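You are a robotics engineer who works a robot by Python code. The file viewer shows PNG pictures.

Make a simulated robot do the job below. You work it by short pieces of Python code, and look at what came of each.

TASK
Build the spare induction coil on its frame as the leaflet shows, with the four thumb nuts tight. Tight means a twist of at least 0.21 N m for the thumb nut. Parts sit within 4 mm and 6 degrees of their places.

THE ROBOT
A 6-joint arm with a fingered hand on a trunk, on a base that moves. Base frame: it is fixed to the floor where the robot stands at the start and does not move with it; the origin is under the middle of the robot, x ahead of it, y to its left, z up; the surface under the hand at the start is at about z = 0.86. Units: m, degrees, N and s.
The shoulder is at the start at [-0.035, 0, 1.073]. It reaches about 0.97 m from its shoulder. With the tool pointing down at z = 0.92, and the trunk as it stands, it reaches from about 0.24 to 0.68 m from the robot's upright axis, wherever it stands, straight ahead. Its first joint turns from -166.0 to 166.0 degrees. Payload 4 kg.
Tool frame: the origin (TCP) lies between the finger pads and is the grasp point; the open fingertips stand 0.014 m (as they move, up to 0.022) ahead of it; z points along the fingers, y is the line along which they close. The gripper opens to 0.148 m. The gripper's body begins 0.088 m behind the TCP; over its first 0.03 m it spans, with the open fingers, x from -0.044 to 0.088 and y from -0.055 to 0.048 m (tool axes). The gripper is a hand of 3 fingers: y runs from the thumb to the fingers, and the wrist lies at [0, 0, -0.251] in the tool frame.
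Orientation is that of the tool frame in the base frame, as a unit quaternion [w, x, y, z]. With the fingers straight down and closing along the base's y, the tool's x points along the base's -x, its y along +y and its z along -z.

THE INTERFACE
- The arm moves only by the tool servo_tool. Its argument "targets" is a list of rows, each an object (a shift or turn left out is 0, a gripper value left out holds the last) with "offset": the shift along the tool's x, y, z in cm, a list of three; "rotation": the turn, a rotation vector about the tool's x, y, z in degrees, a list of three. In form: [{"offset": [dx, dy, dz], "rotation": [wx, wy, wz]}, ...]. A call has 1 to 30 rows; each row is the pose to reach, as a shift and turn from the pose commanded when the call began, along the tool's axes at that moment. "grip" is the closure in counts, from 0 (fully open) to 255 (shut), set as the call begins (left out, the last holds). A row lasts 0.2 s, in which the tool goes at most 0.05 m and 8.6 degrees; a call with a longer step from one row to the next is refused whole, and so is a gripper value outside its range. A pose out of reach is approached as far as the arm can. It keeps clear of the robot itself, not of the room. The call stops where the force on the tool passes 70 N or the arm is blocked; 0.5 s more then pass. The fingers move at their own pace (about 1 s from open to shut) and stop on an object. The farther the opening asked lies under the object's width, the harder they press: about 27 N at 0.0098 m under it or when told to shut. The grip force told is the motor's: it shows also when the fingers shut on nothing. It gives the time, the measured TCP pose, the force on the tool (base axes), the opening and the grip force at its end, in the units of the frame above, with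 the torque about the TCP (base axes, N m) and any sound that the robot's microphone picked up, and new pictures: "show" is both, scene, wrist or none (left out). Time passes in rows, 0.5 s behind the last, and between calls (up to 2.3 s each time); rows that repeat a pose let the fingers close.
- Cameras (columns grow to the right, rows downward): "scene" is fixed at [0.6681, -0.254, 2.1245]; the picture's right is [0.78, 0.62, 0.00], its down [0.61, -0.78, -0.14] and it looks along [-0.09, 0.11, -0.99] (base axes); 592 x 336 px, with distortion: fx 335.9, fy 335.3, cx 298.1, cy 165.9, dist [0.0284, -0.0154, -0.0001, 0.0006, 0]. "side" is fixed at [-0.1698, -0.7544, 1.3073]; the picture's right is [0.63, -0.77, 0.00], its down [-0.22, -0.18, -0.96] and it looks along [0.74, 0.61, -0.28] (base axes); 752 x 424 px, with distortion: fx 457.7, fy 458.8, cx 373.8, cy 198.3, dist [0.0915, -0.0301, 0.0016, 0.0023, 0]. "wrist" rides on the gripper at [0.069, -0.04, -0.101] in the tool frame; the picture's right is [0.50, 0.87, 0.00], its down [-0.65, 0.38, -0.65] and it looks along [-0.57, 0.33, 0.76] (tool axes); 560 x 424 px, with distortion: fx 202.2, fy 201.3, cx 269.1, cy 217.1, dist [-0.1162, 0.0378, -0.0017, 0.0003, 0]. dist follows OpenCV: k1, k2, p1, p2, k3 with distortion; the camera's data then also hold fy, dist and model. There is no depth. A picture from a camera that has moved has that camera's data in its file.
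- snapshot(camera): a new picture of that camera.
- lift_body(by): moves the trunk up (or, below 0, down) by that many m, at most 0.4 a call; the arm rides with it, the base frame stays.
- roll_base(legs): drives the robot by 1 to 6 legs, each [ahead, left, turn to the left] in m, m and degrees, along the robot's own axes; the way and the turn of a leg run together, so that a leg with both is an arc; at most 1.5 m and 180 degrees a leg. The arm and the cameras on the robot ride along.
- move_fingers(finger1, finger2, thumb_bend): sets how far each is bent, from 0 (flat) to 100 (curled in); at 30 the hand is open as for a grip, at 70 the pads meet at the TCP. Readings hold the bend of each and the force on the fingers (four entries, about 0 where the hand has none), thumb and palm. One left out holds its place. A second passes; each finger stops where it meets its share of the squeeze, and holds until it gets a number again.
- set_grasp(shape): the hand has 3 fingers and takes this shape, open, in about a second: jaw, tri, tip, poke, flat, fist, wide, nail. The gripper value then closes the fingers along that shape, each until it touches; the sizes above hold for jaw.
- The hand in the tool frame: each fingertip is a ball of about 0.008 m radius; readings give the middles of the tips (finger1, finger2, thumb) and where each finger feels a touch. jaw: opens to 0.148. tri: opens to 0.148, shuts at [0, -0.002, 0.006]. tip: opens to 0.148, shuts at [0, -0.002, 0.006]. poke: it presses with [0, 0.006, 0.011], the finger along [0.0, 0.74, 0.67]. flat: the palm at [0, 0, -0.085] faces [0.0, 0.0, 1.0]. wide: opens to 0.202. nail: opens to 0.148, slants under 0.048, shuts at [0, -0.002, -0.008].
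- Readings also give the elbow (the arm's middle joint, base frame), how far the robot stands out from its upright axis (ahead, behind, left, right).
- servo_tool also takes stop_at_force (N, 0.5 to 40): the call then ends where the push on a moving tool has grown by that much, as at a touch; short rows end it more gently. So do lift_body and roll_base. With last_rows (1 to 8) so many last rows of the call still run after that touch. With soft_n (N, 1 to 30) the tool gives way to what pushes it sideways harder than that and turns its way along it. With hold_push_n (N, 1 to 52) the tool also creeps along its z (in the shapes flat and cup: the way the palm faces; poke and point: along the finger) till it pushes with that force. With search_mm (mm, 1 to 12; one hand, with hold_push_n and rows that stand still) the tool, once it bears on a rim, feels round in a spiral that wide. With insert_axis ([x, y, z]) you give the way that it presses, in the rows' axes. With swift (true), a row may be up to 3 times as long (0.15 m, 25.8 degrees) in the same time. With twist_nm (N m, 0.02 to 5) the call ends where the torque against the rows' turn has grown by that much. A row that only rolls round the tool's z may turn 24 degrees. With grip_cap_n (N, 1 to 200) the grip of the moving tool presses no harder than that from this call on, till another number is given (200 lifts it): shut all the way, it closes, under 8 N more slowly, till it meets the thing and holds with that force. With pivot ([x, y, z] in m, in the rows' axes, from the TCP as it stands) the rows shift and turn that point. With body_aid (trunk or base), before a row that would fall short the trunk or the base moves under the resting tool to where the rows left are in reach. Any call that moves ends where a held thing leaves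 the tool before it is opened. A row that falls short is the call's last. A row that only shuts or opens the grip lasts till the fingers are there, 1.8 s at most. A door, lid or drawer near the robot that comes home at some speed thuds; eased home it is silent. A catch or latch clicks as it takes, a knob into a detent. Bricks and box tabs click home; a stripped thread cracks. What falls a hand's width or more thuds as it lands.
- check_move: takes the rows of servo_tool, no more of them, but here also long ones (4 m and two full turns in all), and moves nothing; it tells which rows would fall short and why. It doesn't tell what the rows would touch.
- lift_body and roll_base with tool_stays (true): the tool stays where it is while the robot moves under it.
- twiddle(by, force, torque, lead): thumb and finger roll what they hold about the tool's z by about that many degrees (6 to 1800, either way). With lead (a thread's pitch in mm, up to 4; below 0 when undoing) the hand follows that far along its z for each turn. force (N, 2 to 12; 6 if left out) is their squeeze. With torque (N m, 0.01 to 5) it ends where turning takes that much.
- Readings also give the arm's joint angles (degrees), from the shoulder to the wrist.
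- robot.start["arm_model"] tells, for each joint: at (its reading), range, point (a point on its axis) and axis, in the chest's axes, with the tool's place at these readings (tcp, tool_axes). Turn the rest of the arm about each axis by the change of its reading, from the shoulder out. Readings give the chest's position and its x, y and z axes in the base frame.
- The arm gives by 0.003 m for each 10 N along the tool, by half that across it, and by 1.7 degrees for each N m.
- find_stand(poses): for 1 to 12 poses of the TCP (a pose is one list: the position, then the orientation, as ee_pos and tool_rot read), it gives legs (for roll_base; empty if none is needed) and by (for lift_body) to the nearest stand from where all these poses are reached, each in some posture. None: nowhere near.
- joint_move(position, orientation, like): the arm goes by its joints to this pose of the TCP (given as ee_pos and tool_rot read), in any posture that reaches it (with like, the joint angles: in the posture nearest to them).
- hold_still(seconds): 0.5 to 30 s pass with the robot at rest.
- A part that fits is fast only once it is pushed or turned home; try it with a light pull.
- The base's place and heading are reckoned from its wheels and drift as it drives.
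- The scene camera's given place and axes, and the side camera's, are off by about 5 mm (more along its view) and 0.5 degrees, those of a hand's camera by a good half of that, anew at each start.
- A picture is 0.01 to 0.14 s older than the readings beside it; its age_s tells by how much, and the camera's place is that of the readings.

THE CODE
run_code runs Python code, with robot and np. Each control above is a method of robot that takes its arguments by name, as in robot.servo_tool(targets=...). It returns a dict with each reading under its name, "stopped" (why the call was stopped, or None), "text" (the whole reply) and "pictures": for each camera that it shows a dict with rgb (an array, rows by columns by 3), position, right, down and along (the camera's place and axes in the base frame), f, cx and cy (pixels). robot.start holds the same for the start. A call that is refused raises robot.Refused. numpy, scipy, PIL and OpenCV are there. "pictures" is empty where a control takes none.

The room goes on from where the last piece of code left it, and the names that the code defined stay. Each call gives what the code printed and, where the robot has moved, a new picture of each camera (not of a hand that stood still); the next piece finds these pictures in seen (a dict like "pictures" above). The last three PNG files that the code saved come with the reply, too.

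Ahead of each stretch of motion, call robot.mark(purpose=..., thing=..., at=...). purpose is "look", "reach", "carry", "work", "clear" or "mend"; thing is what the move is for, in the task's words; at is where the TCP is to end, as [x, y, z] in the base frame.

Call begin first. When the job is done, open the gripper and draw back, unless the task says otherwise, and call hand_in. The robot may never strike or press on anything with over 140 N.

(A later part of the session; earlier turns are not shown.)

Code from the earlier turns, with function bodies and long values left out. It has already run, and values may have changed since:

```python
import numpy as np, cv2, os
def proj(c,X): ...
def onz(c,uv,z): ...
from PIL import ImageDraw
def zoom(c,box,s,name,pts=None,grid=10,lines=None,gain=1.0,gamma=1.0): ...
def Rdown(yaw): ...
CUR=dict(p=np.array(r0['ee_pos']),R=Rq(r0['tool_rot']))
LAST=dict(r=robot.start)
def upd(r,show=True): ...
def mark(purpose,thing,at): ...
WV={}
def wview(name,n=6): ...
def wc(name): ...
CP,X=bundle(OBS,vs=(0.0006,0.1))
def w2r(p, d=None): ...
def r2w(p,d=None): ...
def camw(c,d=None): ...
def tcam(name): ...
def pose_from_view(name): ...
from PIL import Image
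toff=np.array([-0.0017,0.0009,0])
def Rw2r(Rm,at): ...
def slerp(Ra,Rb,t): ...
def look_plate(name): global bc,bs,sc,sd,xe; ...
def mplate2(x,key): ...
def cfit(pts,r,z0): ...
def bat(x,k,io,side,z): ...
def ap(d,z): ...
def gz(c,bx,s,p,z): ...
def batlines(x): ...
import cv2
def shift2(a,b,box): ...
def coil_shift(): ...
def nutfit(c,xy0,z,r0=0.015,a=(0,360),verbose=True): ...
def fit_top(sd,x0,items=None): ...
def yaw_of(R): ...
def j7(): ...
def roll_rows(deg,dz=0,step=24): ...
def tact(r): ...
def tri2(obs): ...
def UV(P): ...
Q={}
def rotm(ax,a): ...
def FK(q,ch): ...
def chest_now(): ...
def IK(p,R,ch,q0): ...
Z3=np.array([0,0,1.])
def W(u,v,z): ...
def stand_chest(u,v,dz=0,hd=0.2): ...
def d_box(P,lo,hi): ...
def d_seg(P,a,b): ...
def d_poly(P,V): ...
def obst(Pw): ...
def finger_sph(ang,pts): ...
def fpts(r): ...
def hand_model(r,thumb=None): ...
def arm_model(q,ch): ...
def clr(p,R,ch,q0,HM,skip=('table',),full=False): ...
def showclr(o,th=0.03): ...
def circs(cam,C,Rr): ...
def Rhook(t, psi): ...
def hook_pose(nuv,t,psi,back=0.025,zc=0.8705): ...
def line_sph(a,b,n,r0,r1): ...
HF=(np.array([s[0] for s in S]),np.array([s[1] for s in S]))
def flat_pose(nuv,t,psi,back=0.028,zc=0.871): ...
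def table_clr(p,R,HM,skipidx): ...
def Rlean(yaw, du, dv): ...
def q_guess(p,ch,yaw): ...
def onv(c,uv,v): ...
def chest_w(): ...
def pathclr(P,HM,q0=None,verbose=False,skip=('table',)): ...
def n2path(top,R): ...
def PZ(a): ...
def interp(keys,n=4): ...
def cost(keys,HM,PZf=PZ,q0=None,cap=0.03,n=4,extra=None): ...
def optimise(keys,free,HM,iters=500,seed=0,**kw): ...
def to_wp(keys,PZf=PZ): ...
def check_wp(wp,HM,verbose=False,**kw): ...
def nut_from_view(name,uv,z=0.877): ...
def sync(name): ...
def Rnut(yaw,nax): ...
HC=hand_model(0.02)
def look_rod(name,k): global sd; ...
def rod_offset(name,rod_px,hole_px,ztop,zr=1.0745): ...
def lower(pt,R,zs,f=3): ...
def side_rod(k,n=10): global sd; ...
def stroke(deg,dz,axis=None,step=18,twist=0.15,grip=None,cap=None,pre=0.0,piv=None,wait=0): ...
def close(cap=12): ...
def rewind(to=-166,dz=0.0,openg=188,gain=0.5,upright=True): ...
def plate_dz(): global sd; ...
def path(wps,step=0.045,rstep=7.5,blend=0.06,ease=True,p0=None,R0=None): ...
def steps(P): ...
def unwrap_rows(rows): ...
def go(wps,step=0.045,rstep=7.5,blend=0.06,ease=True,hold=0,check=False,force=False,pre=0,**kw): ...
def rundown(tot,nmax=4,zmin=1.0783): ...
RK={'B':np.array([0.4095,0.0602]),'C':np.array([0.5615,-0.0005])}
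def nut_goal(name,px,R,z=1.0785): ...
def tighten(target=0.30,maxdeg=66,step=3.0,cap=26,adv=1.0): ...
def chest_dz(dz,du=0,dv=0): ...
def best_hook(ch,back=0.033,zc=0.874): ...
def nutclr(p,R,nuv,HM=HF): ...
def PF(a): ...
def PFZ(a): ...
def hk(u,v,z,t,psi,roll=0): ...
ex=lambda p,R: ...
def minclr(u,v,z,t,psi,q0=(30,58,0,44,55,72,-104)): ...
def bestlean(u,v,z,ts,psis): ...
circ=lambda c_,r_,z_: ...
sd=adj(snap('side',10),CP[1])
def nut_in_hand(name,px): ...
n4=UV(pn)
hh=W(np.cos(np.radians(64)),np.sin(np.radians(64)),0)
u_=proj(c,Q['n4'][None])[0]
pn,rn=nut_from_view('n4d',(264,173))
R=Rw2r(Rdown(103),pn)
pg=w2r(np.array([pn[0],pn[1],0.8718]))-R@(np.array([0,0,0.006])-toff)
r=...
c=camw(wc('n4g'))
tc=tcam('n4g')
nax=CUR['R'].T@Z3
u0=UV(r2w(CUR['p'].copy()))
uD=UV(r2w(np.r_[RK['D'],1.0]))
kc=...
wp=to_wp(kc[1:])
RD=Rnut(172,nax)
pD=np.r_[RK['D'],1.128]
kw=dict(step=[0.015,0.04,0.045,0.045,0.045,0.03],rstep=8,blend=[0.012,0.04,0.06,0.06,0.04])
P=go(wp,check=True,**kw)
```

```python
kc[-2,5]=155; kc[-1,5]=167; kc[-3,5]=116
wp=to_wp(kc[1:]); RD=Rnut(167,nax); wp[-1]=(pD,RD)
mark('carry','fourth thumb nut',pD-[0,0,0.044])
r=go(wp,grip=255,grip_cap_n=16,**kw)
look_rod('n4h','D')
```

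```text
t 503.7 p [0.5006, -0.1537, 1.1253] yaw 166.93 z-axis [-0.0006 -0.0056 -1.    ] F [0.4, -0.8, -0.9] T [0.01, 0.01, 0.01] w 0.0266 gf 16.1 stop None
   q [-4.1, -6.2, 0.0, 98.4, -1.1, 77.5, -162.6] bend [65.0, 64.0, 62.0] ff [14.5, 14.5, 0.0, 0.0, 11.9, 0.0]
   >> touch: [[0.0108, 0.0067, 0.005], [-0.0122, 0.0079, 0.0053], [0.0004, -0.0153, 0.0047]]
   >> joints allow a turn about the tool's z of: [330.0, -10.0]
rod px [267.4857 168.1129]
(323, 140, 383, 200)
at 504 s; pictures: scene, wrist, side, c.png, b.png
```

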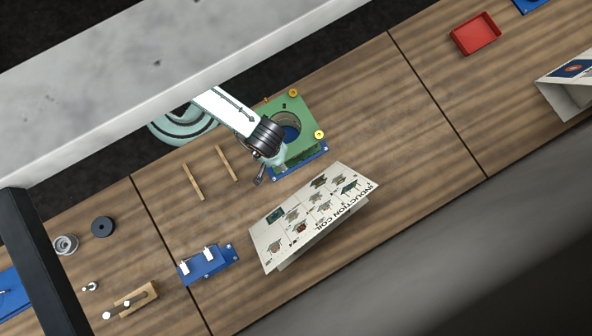

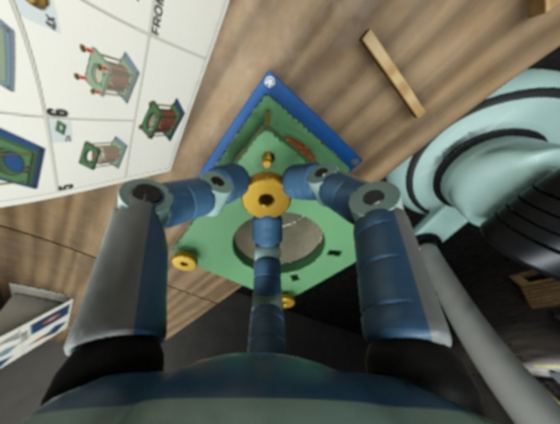

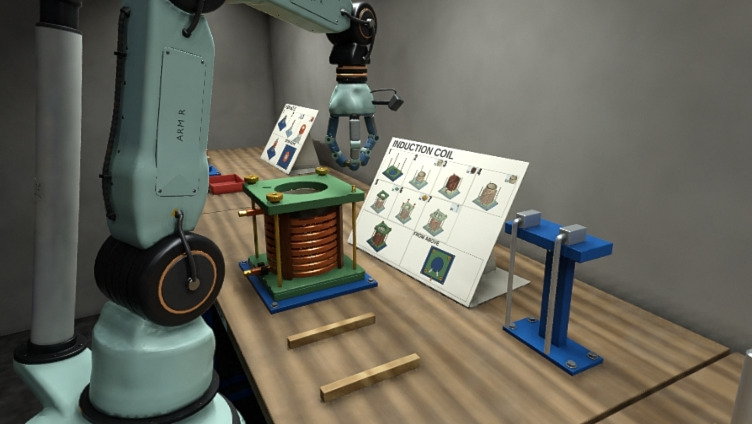

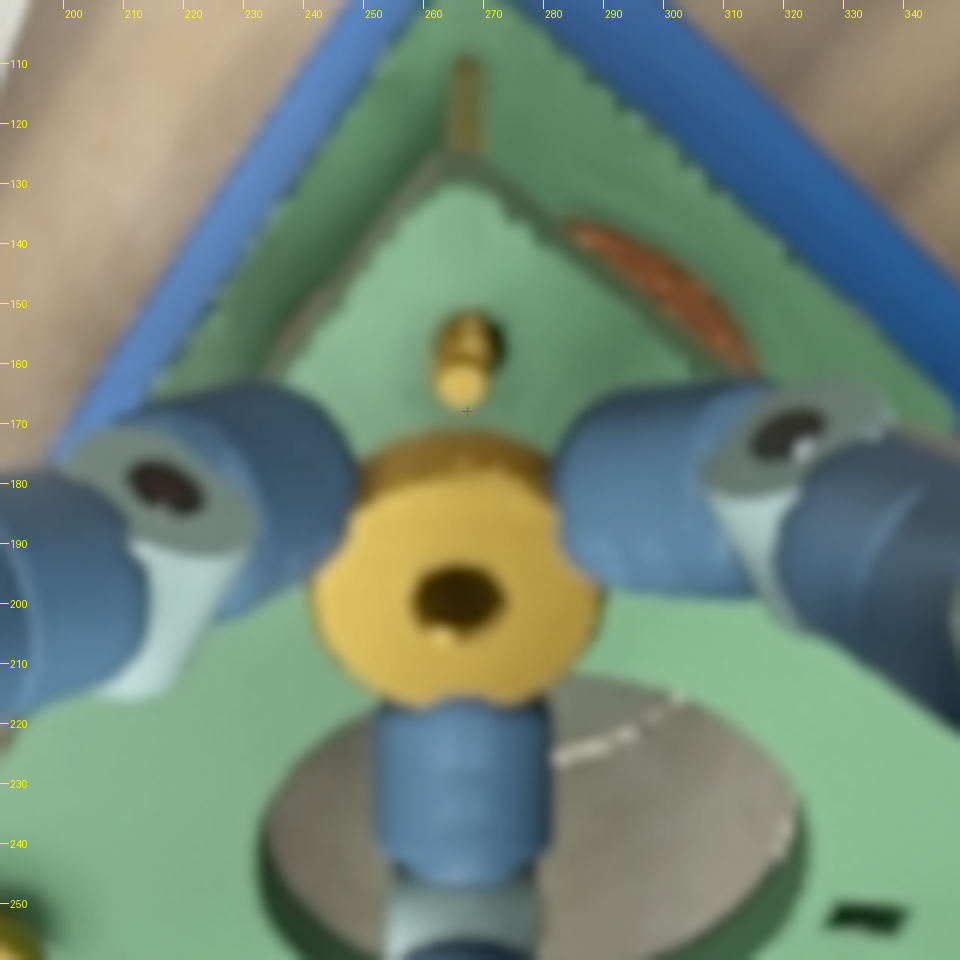

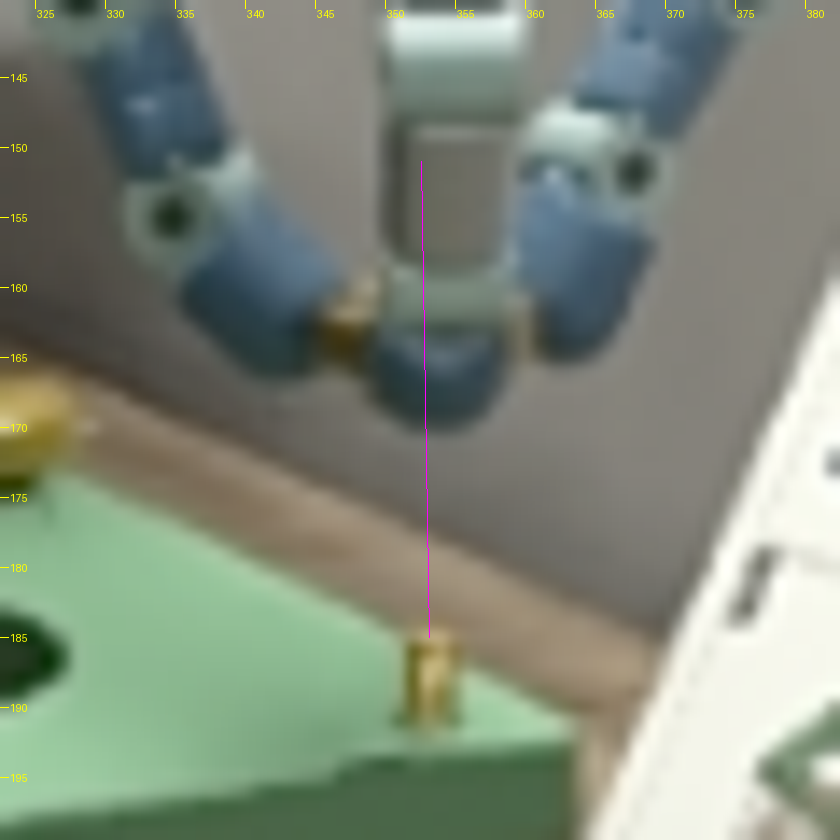

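```python
nh,Pn,Pr=rod_offset('n4h',(266.4,163.8),(265.8,199.5),0.0015); print(nh,Pn,Pr,Pr-Pn)
d_=(Pr-Pn)*[1,1,0]; print('along side-right',d_@np.array([0.63,-0.77,0]))
assert np.linalg.norm(d_)<0.005
d_=d_*0.7
RD=Rnut(yaw_of(CUR['R']),nax)
pt=CUR['p']+d_+((CUR['R']-RD)@nh)*[1,1,0]; print(pt)
mark('carry','fourth thumb nut',[pt[0],pt[1],1.084])
r=lower(pt,RD,(1.108,1.094,1.081))
wview('n4i',8); sync('n4i'); print(CUR['p'])
c=camw(wc('n4i')); zoom(c,(190,120,350,280),6,'c.png',grid=10,gamma=0.8)
side_rod('D')
```

```text
[ 0.0016 -0.0013  0.0015] [ 0.499  -0.1585  1.124 ] [ 0.499  -0.1584  1.0745] [ 0.      0.0001 -0.0495]
along side-right -6.158267903168369e-05
[ 0.4998 -0.152   1.1254]
t 506.0 p [0.5034, -0.1513, 1.0923] yaw 166.93 z-axis [-0.0006 -0.0056 -1.    ] F [-0.5, 0.6, 0.1] T [0.02, -0.01, -0.01] w 0.0267 gf 16.1 stop stopped in row 6: the force on the tool changed by as much as was asked; the commanded pose now lies on the row's line, as far along as the tool got
   q [-4.2, -5.1, 0.0, 102.7, -1.1, 72.1, -162.3] bend [65.0, 64.0, 62.0] ff [16.4, 15.8, 0.0, 0.0, 11.9, 0.0]
   >> touch: [[0.0106, 0.0071, 0.0055], [-0.0118, 0.0081, 0.0051], [0.0003, -0.0152, 0.0045]]
   >> joints allow a turn about the tool's z of: [330.0, -10.0]
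   >> stopped in row 6: the force on the tool changed by as much as was asked; the commanded pose now lies on the row's line, as far along as the tool got
[ 0.5009 -0.1497  1.092 ]
at 506 s; pictures: scene, wrist, side, c.png, b.png
```

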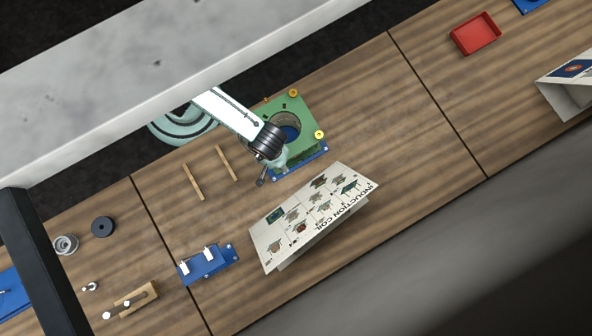

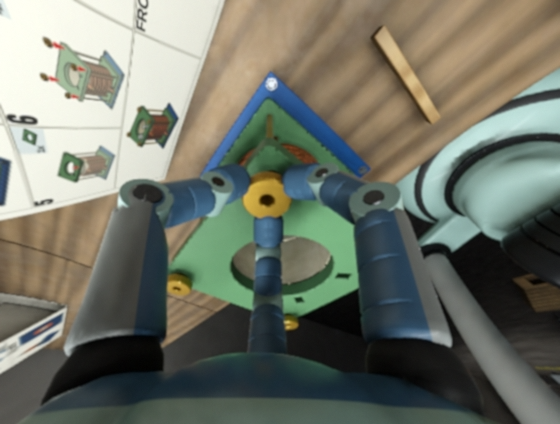

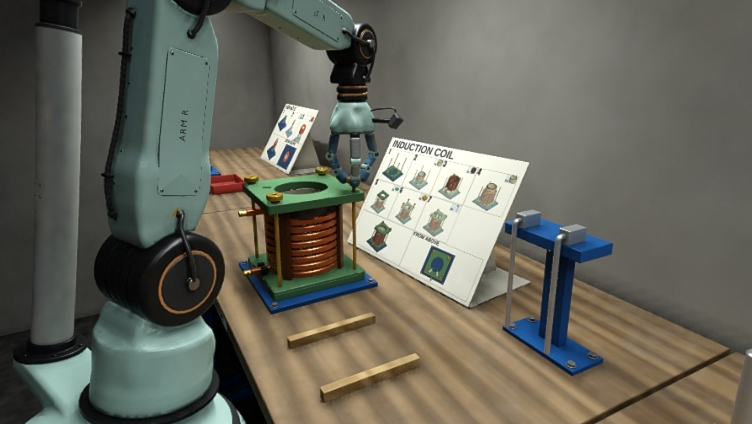

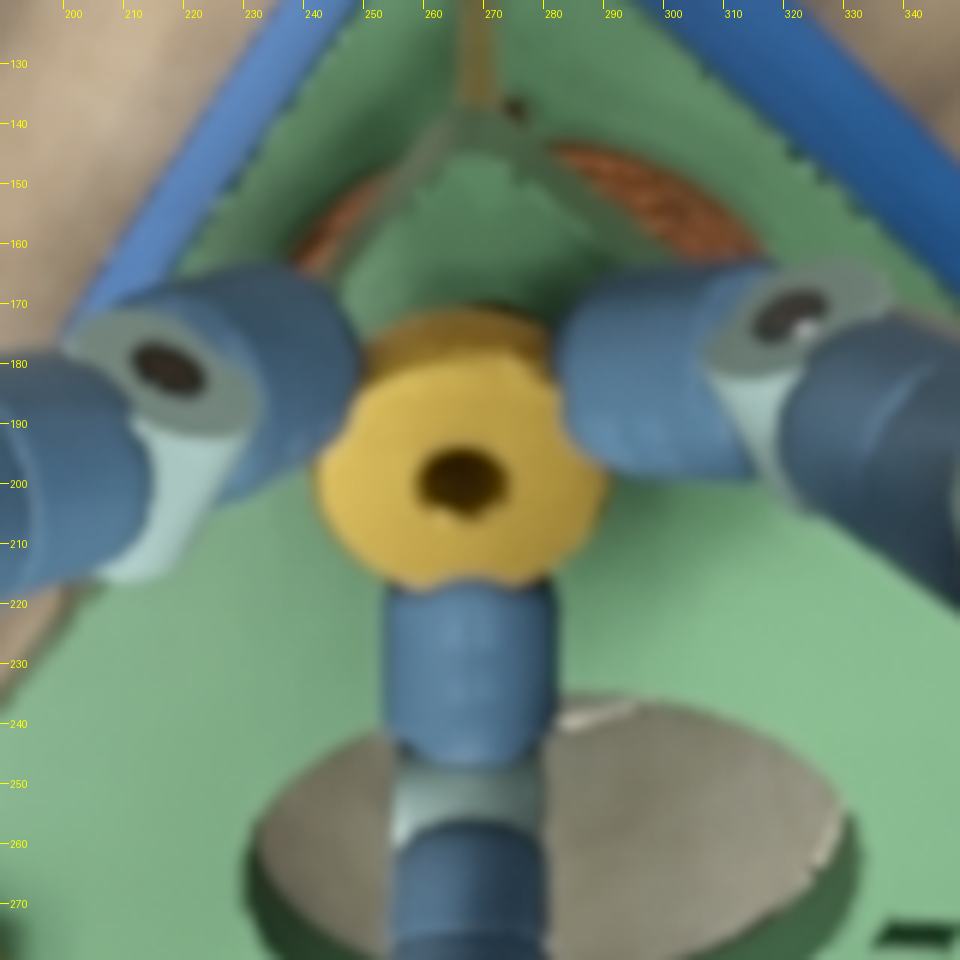

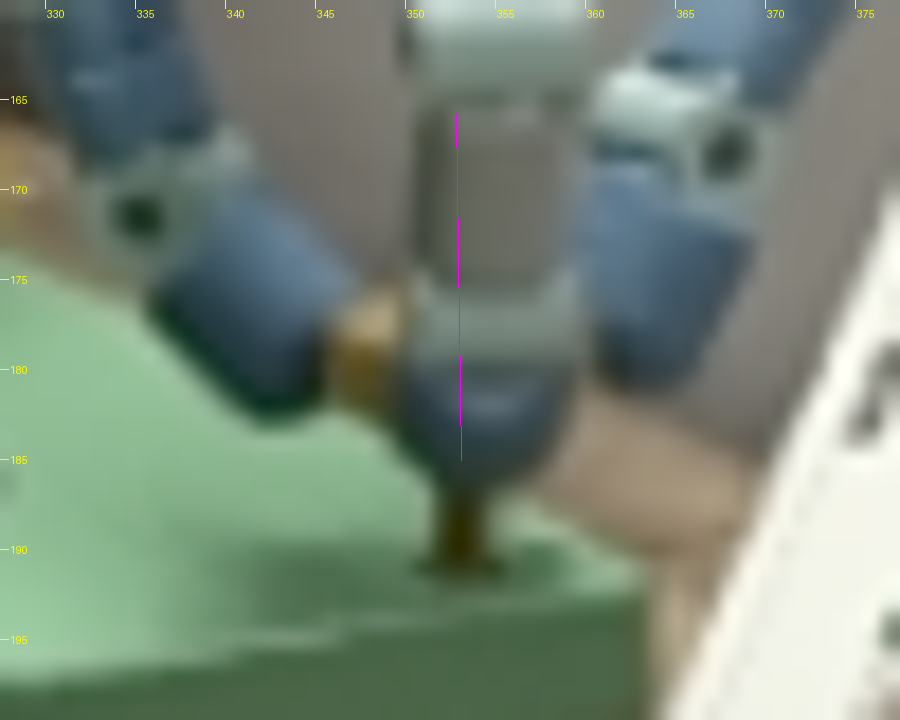

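```python
def ortho(c,ctr,half,z,res=0.0002):
    n=int(2*half/res); g=(np.arange(n)-n/2+0.5)*res; U_,V_=np.meshgrid(g,-g)
    P=np.c_[ctr[0]+U_.ravel(),ctr[1]+V_.ravel(),np.full(U_.size,z)]
    uv=proj(c,P).reshape(n,n,2).astype(np.float32)
    return cv2.remap(c['rgb'],uv[...,0],uv[...,1],cv2.INTER_CUBIC)
import cv2
ims=[]
for nm in('n4h','n4i'):
    im=Image.fromarray(ortho(camw(wc(nm)),Pr,0.05,1.061,0.00017)); d=ImageDraw.Draw(im); n=im.width
    for k in range(-4,5):
        x=n/2+k*0.01/0.00017; d.line([(x,0),(x,n)],fill=(255,0,255) if k==0 else (90,90,90)); d.line([(0,x),(n,x)],fill=(255,0,255) if k==0 else (90,90,90))
    ims.append(np.array(im))
Image.fromarray(np.hstack(ims)).save('a.png')
nh2,Pn2,_=rod_offset('n4i',(266.4,163.8),(266.5,199.7),0.0015); print(nh2,Pn2,Pr)
```

```text
[ 0.0017 -0.0009  0.0015] [ 0.4997 -0.1561  1.0905] [ 0.499  -0.1584  1.0745]
at 506 s; pictures: a.png
```

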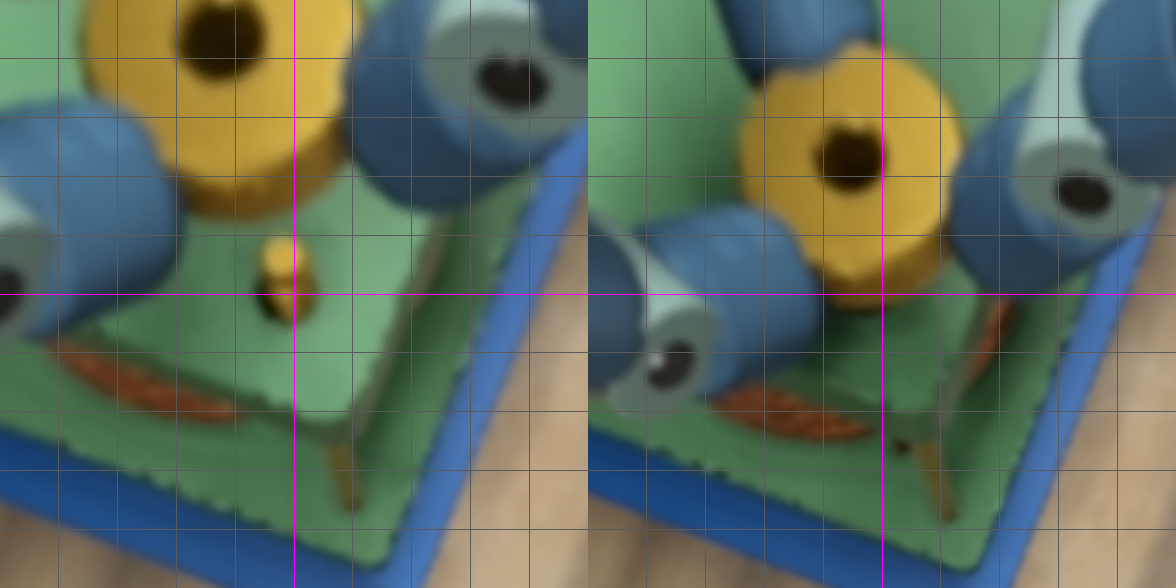

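```python
pt=CUR['p']+[-0.0008,-0.0030,0]; R=CUR['R']
mark('mend','fourth thumb nut',[pt[0],pt[1],1.084])
r=go([(0.5*(pt+CUR['p'])+[0,0,0.0012],R),(pt+[0,0,0.0008],R),(np.array([pt[0],pt[1],1.081]),R)],step=0.003,blend=0.0008,stop_at_force=3)
wview('n4j',8); sync('n4j'); print(CUR['p'])
c=camw(wc('n4j')); zoom(c,(190,120,350,280),6,'c.png',grid=10,gamma=0.8)
side_rod('D')
```

```text
t 507.3 p [0.5026, -0.1564, 1.091] yaw 166.93 z-axis [-0.0006 -0.0056 -1.    ] F [1.3, -0.2, 0.6] T [-0.01, -0.02, 0.03] w 0.0267 gf 16.5 stop stopped in row 4: the force on the tool changed by as much as was asked; the commanded pose now lies on the row's line, as far along as the tool got
   q [-3.7, -5.3, 0.0, 103.0, -1.0, 72.0, -162.9] bend [65.0, 64.0, 62.0] ff [16.3, 16.4, 0.0, 0.1, 11.7, 0.0]
   >> touch: [[0.011, 0.0083, 0.0046], [-0.012, 0.0078, 0.0054], [-0.0004, -0.0155, 0.0056]]
   >> joints allow a turn about the tool's z of: [330.0, -10.0]
   >> stopped in row 4: the force on the tool changed by as much as was asked; the commanded pose now lies on the row's line, as far along as the tool got
[ 0.5004 -0.1554  1.0921]
at 507 s; pictures: scene, wrist, side, c.png, b.png
```

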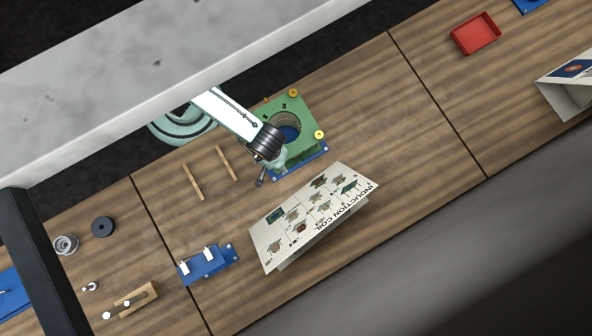

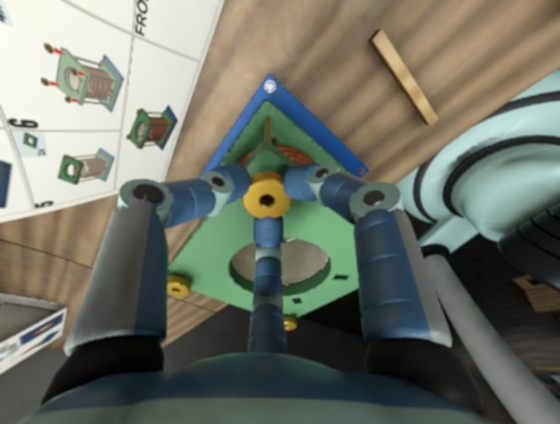

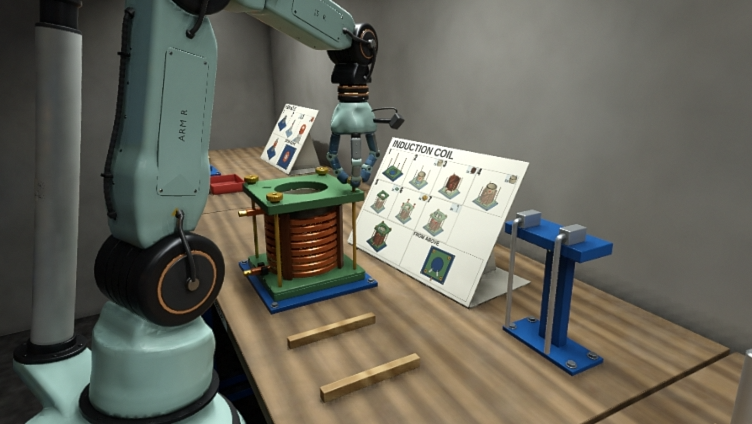

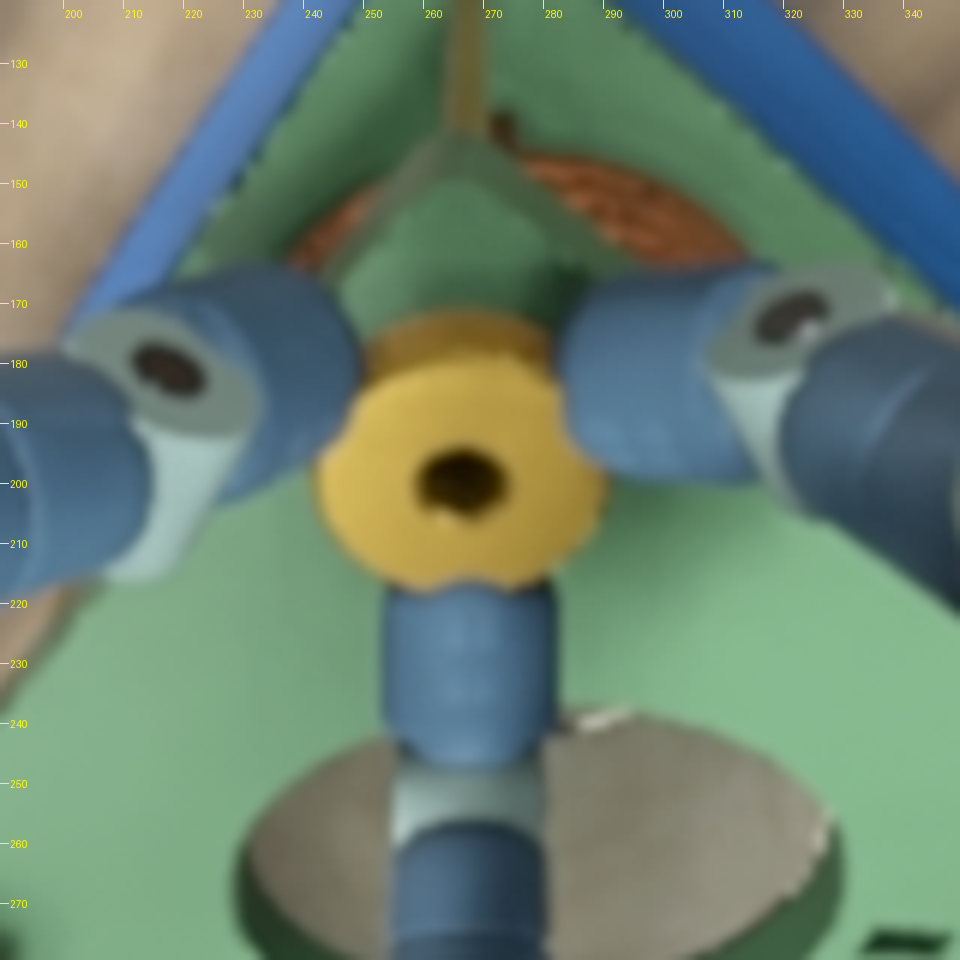

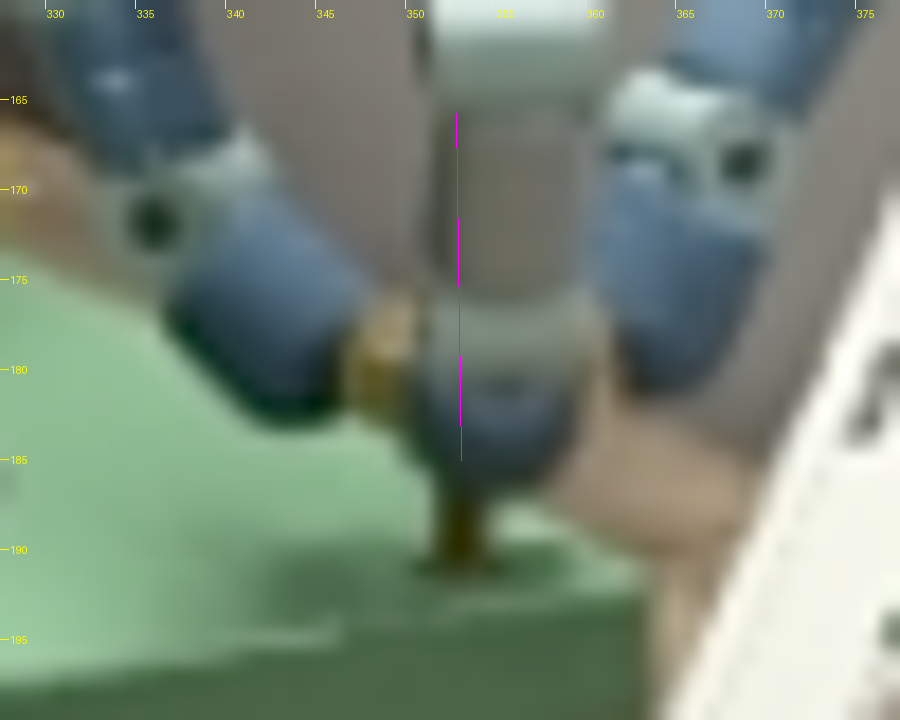

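```python
ims=[]
for nm in('n4h','n4i','n4j'):
    im=Image.fromarray(ortho(camw(wc(nm)),Pr+[0.004,-0.012,0],0.026,1.061,0.00013)); d=ImageDraw.Draw(im); n=im.width
    for k in range(-4,5):
        x=n/2+k*0.005/0.00013; d.line([(x,0),(x,n)],fill=(255,0,255) if k==0 else (70,70,70)); d.line([(0,x),(n,x)],fill=(255,0,255) if k==0 else (70,70,70))
    ims.append(np.array(im))
    pv,Rv=pose_from_view(nm); nhh=np.array(onz(tcam(nm),np.array({'n4h':(265.8,199.5),'n4i':(266.5,199.7),'n4j':(266.5,199.8)}[nm]),0.0015)).reshape(-1)
    Pn_=r2w(pv+Rv@nhh); Pb=r2w(pv+Rv@(nhh-0.015*nax)); cw=camw(wc(nm))
    print(nm,'nut top',Pn_,'bottom',Pb,'side px',proj(sd,np.array([Pn_+[0,0,-0.005]])),'nut axis in wrist at z=.95',proj(cw,np.array([[Pb[0],Pb[1],0.97]])),'rod',proj(cw,np.array([[Pr[0],Pr[1],0.97]])))
Image.fromarray(np.hstack(ims)).save('a.png')
print(proj(sd,np.array([Pr,X['Dt']])))
def colpeak(c,y0,y1,x0,x1):
    f=c['f64'][y0:y1,x0:x1]; s=(f[...,0]-f[...,2]*0.5-f[...,1]*0.5).mean(0); s=np.clip(s-np.median(s),0,None); return x0+(s*np.arange(len(s))).sum()/s.sum()
print(colpeak(WV['n4h'],113,123,259,276),colpeak(WV['n4i'],123,135,260,277),colpeak(WV['n4j'],124,136,258,275))
```

```text
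n4h nut top [ 0.499  -0.1585  1.124 ] bottom [ 0.499  -0.1586  1.109 ] side px [[354.9122 163.361 ]] nut axis in wrist at z=.95 [[267.2724 126.026 ]] rod [[267.1862 126.1584]]
n4i nut top [ 0.4997 -0.1561  1.0905] bottom [ 0.4996 -0.1562  1.0755] side px [[354.4854 179.3432]] nut axis in wrist at z=.95 [[267.354 135.013]] rod [[268.5018 133.2328]]
n4j nut top [ 0.4991 -0.1617  1.0906] bottom [ 0.4991 -0.1618  1.0756] side px [[356.3629 179.7536]] nut axis in wrist at z=.95 [[267.3851 135.0404]] rod [[266.5401 138.004 ]]
[[355.1825 184.8127]
 [353.1484 185.0633]]
267.23761720904577 269.05683709093285 267.33205032829835
at 507 s; pictures: a.png
```

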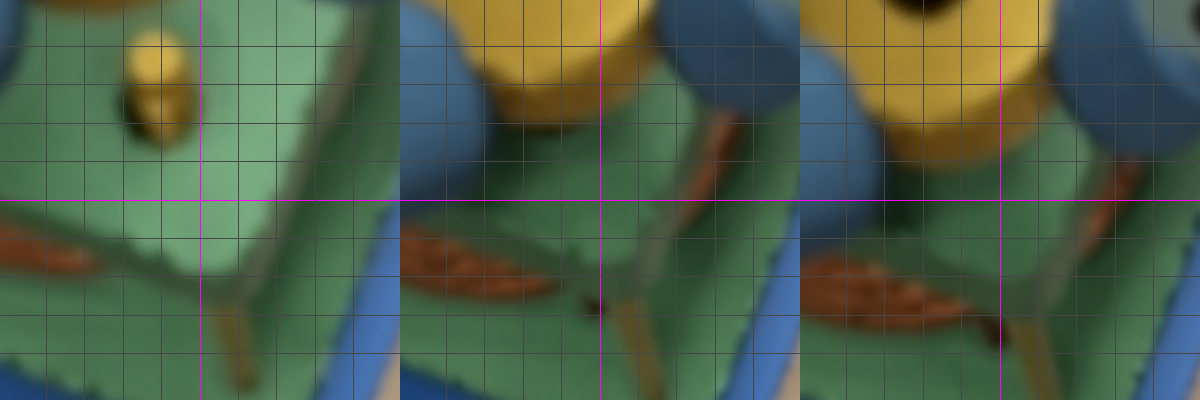

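```python
pt=CUR['p']+[-0.0007,0.0021,0]; R=CUR['R']
mark('mend','fourth thumb nut',[pt[0],pt[1],1.084])
r=go([(0.5*(pt+CUR['p'])+[0,0,0.001],R),(pt+[0,0,0.0006],R),(np.array([pt[0],pt[1],1.081]),R)],step=0.003,blend=0.0006,stop_at_force=3)
wview('n4k',8); sync('n4k'); print(CUR['p'],colpeak(WV['n4k'],124,136,258,276))
side_rod('D')
```

```text
t 508.9 p [0.502, -0.1529, 1.0849] yaw 166.93 z-axis [-0.0006 -0.0056 -1.    ] F [0.6, -0.6, 1.2] T [0.03, 0.02, 0.0] w 0.0267 gf 15.6 stop stopped in row 6: the force on the tool changed by as much as was asked; the commanded pose now lies on the row's line, as far along as the tool got
   q [-4.0, -5.2, 0.0, 104.0, -1.0, 70.9, -162.6] bend [65.0, 64.0, 62.0] ff [16.1, 16.4, 0.0, 0.0, 12.4, 0.1]
   >> touch: [[0.0107, 0.0076, 0.0049], [-0.0117, 0.008, 0.0048], [0.0001, -0.0147, 0.0057]]
   >> joints allow a turn about the tool's z of: [330.0, -10.0]
   >> stopped in row 6: the force on the tool changed by as much as was asked; the commanded pose now lies on the row's line, as far along as the tool got
[ 0.5006 -0.1529  1.0846] 267.32588936870246
at 509 s; pictures: scene, wrist, side, b.png
```

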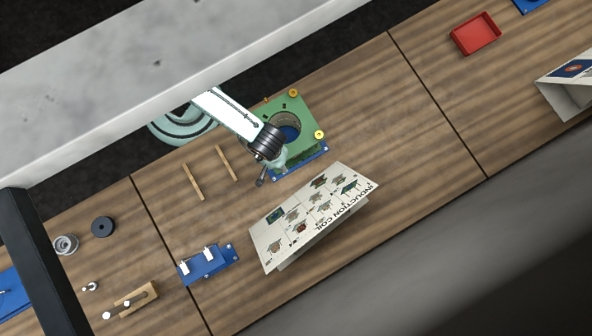

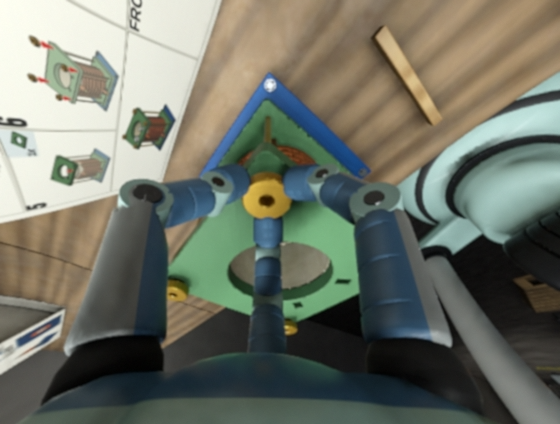

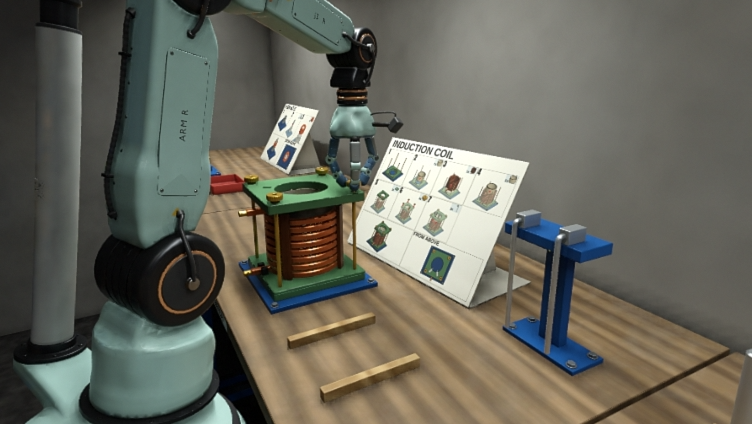

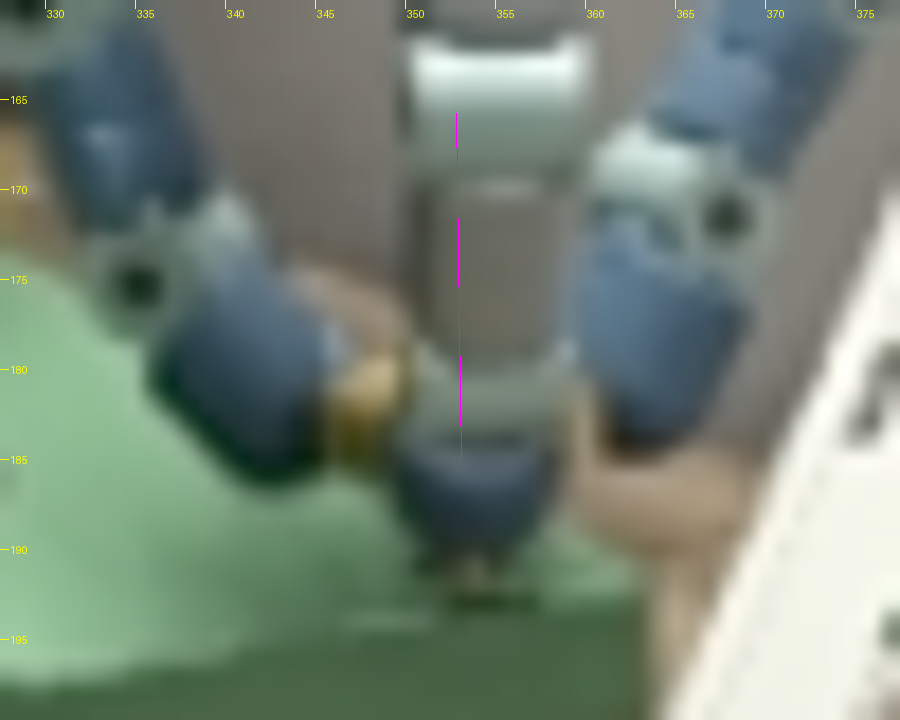

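```python
mark('work','fourth thumb nut',[CUR['p'][0],CUR['p'][1],1.079])
tot=0
r,d=stroke(327,0.0012,None,pre=0.0006,step=16,twist=0.12); tot+=d; print('turned',d,tot,tact(r))
if not r['stopped'] and r['ee_pos'][2]<1.085 and abs(r['ft_force'][2])<6:
    tot=rundown(tot,3)
side_rod('D')
```

```text
t 513.6 p [0.5021, -0.1535, 1.0843] yaw -160.46 z-axis [-0.0023 -0.0033 -1.    ] F [2.4, 2.1, 0.2] T [0.04, -0.01, -0.01] w 0.0265 gf 16.4 stop None
   q [-3.8, -5.2, 0.0, 104.2, -0.8, 70.6, 164.6] bend [65.0, 64.0, 62.0] ff [14.9, 16.1, 0.0, 0.1, 12.3, 0.0]
   >> touch: [[0.0105, 0.0068, 0.0046], [-0.0122, 0.0094, 0.0062], [-0.0015, -0.0146, 0.0045]]
   >> joints allow a turn about the tool's z of: [0.0, -330.0]
turned 327.2 327.2 (array([-0.0013, -0.001 ]), np.float64(0.019412643837611567))
t 517.9 p [0.5004, -0.1534, 1.0826] yaw 170.83 z-axis [ 0.  0. -1.] F [-0.2, 0.3, -0.1] T [0.03, 0.04, 0.01] w 0.0388 gf 0.0 stop None
   q [-3.8, -5.0, 0.0, 104.1, -0.7, 70.5, -166.8] bend [59.0, 60.0, 60.0] ff [0.1, 0.1, 0.1, 0.1, 0.1, 0.0]
   >> joints allow a turn about the tool's z of: [330.0, 0.0]
t 519.0 p [0.5008, -0.1531, 1.0822] yaw 170.59 z-axis [ 0.0015  0.0013 -1.    ] F [0.4, 0.5, 0.2] T [0.03, -0.03, -0.01] w 0.0235 gf 7.7 stop None
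   q [-3.8, -5.0, 0.0, 104.2, -0.7, 70.4, -166.5] bend [63.0, 63.0, 64.0] ff [5.7, 7.1, 0.1, 0.1, 7.6, 0.1]
   >> mean force: [0.59, 0.53, 0.1]
   >> touch: [[0.0136, 0.0066, 0.0055], [-0.0127, 0.0092, 0.0053], [0.0015, -0.0126, 0.0054]]
   >> joints allow a turn about the tool's z of: [330.0, 0.0]
   tact (array([-0.0005,  0.001 ]), np.float64(0.02030409484602))
t 522.8 p [0.5013, -0.1517, 1.0806] yaw -158.40 z-axis [ 0.0028  0.0005 -1.    ] F [2.2, 0.4, 0.5] T [0.03, -0.02, 0.01] w 0.0225 gf 10.5 stop None
   q [-4.0, -5.1, 0.0, 104.5, -0.7, 70.0, 162.7] bend [63.0, 64.0, 64.0] ff [10.1, 9.1, 0.1, 0.0, 12.0, 0.1]
   >> touch: [[0.0134, 0.0074, 0.006], [-0.0116, 0.0078, 0.0063], [0.0005, -0.0128, 0.0063]]
   >> joints allow a turn about the tool's z of: [10.0, -330.0]
turned 329 656 (array([0.0001, 0.0018]), np.float64(0.019745752537368433))
t 527.1 p [0.5004, -0.1531, 1.0826] yaw 170.59 z-axis [-0.0043 -0.0011 -1.    ] F [0.2, 0.2, 0.7] T [-0.04, 0.01, 0.03] w 0.0397 gf 0.1 stop None
   q [-3.8, -5.0, 0.0, 104.1, -0.7, 70.7, -166.5] bend [60.0, 60.0, 59.0] ff [0.0, 0.0, 0.0, 0.1, 0.0, 0.0]
   >> joints allow a turn about the tool's z of: [330.0, 0.0]
t 528.2 p [0.5005, -0.153, 1.0823] yaw 170.34 z-axis [-0.0028  0.0002 -1.    ] F [0.0, 1.6, 0.3] T [0.0, 0.03, 0.02] w 0.0249 gf 10.8 stop None
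   q [-3.8, -5.0, 0.0, 104.2, -0.7, 70.6, -166.3] bend [64.0, 64.0, 63.0] ff [6.2, 6.9, 0.0, 0.0, 7.8, 0.0]
   >> mean force: [0.3, 0.3, 0.18]
   >> touch: [[0.0126, 0.0061, 0.005], [-0.0137, 0.0073, 0.0063], [0.0, -0.0137, 0.0062]]
   >> joints allow a turn about the tool's z of: [330.0, 0.0]
   tact (array([ 0.0005, -0.0007]), np.float64(0.020134521133784763))
t 532.1 p [0.4998, -0.1535, 1.0805] yaw -158.81 z-axis [ 0.0044 -0.0006 -1.    ] F [1.6, -0.5, 0.3] T [0.01, 0.0, 0.05] w 0.0246 gf 11.6 stop None
   q [-3.9, -5.4, 0.0, 105.0, -0.8, 69.7, 163.0] bend [64.0, 64.0, 63.0] ff [8.3, 9.9, 0.0, 0.1, 12.0, 0.0]
   >> touch: [[0.0127, 0.0052, 0.0045], [-0.0127, 0.005, 0.0056], [0.0001, -0.0146, 0.006]]
   >> joints allow a turn about the tool's z of: [10.0, -330.0]
turned 329 986 (array([-0.0004, -0.0007]), np.float64(0.020069757880225476))
t 536.3 p [0.5008, -0.1537, 1.0817] yaw 170.34 z-axis [-0.0043 -0.0011 -1.    ] F [-0.4, -0.4, -0.5] T [0.02, 0.02, 0.01] w 0.0391 gf 0.1 stop None
   q [-3.8, -4.9, 0.0, 104.4, -0.8, 70.4, -166.2] bend [60.0, 60.0, 60.0] ff [0.0, 0.1, 0.1, 0.0, 0.1, 0.1]
   >> joints allow a turn about the tool's z of: [330.0, 0.0]
t 538.0 p [0.5011, -0.154, 1.0814] yaw 169.86 z-axis [-0.0018 -0.0041 -1.    ] F [1.7, -2.3, 0.1] T [-0.01, -0.04, -0.03] w 0.0239 gf 11.3 stop None
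   q [-3.8, -5.0, 0.0, 104.5, -0.8, 70.3, -165.8] bend [64.0, 64.0, 64.0] ff [8.7, 8.6, 0.0, 0.1, 10.8, 0.0]
   >> mean force: [0.53, -0.65, 0.07]
   >> touch: [[0.011, 0.0076, 0.0067], [-0.0134, 0.0079, 0.0051], [-0.0008, -0.0146, 0.0055]]
   >> joints allow a turn about the tool's z of: [330.0, 0.0]
   tact (array([-0.0002, -0.0004]), np.float64(0.019669457175153005))
t 541.9 p [0.5015, -0.1534, 1.0804] yaw -158.81 z-axis [ 0.0023  0.0033 -1.    ] F [1.4, -2.7, -0.2] T [-0.05, -0.05, 0.01] w 0.0239 gf 10.8 stop None
   q [-3.8, -5.1, 0.0, 104.7, -0.7, 69.7, 162.9] bend [64.0, 64.0, 64.0] ff [10.0, 10.1, 0.0, 0.1, 10.4, 0.1]
   >> touch: [[0.0109, 0.008, 0.005], [-0.0139, 0.0075, 0.0059], [-0.001, -0.0144, 0.0062]]
   >> joints allow a turn about the tool's z of: [10.0, -330.0]
turned 329 1314 (array([-0.0004,  0.0002]), np.float64(0.019153918329975612))
at 542 s; pictures: scene, wrist, side, b.png
```

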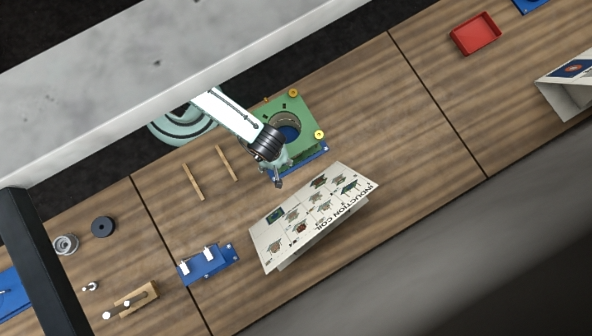

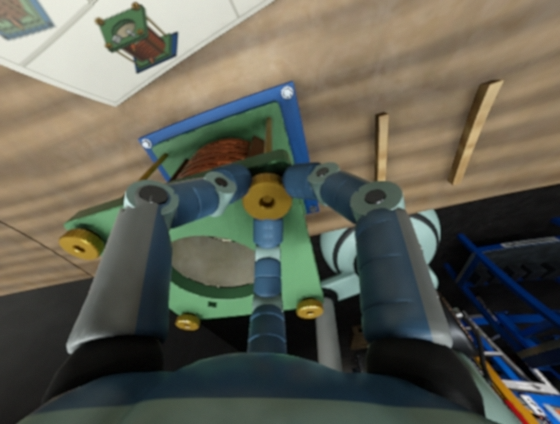

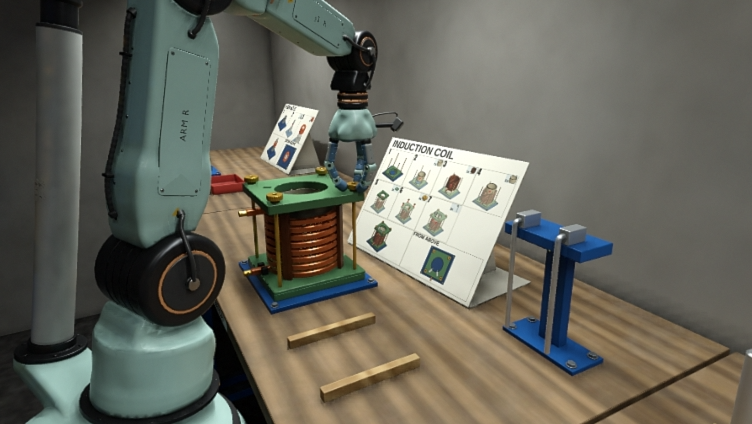

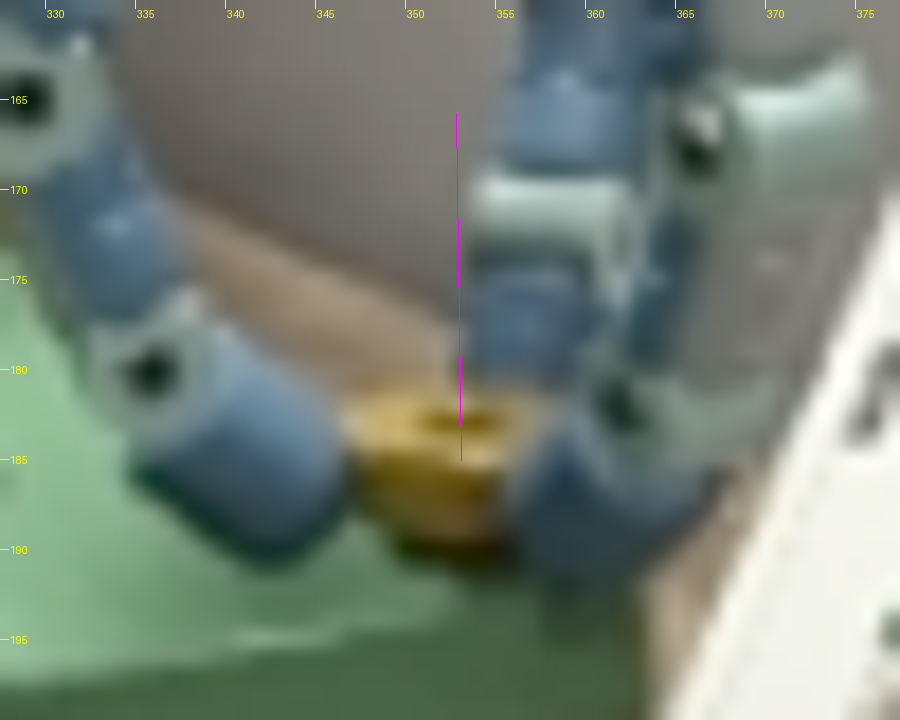

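```python
rewind(dz=0.0008); r=close(12)
r,d=stroke(329,0.0010,None,step=12,twist=0.12); tot+=d; print('turned',round(d),round(tot),tact(r))
side_rod('D'); plate_dz()
```

```text
t 546.2 p [0.5008, -0.1523, 1.0794] yaw 170.18 z-axis [-0.0015 -0.0013 -1.    ] F [-0.9, 0.2, 0.0] T [0.0, 0.0, -0.01] w 0.0388 gf 0.1 stop None
   q [-3.9, -5.0, 0.0, 104.7, -0.8, 70.0, -166.1] bend [59.0, 59.0, 60.0] ff [0.0, 0.0, 0.0, 0.1, 0.0, 0.0]
   >> joints allow a turn about the tool's z of: [330.0, 0.0]
t 547.3 p [0.5013, -0.1534, 1.0778] yaw 170.02 z-axis [-0.0015 -0.0013 -1.    ] F [2.2, 0.1, -0.3] T [-0.01, -0.07, 0.06] w 0.0237 gf 11.9 stop None
   q [-3.9, -5.0, 0.0, 104.7, -0.8, 69.9, -165.8] bend [64.0, 64.0, 64.0] ff [9.7, 8.2, 0.0, 0.0, 11.1, 0.0]
   >> mean force: [0.71, -0.07, 0.2]
   >> touch: [[0.0123, 0.0066, 0.0061], [-0.0119, 0.0082, 0.0056], [0.0011, -0.0151, 0.006]]
   >> joints allow a turn about the tool's z of: [330.0, 0.0]
   tact (array([0.0002, 0.0005]), np.float64(0.019599236693519147))
t 552.3 p [0.5023, -0.1516, 1.0777] yaw -77.14 z-axis [-0.0004  0.004  -1.    ] F [2.9, 1.0, -0.1] T [-0.02, 0.02, 0.28] w 0.0229 gf 11.9 stop stopped in row 22: the torque grew by the amount asked; the commanded pose is now the measured one
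   q [-3.9, -4.8, 0.0, 104.7, -0.5, 69.8, 81.3] bend [66.0, 65.0, 64.0] ff [12.1, 11.4, 0.1, 0.1, 8.6, 0.1]
   >> touch: [[0.0125, 0.0063, 0.0058], [-0.0116, 0.0084, 0.0058], [-0.0007, -0.0134, 0.005]]
   >> joints allow a turn about the tool's z of: [90.0, -250.0]
   >> stopped in row 22: the torque grew by the amount asked; the commanded pose is now the measured one
turned 247 1562 (array([-0.0011,  0.0004]), np.float64(0.017492208361090535))
plate dz at A,B,C,D mm [ 0.09  0.65 -0.39 -0.96]
at 552 s; pictures: scene, wrist, side, b.png
```

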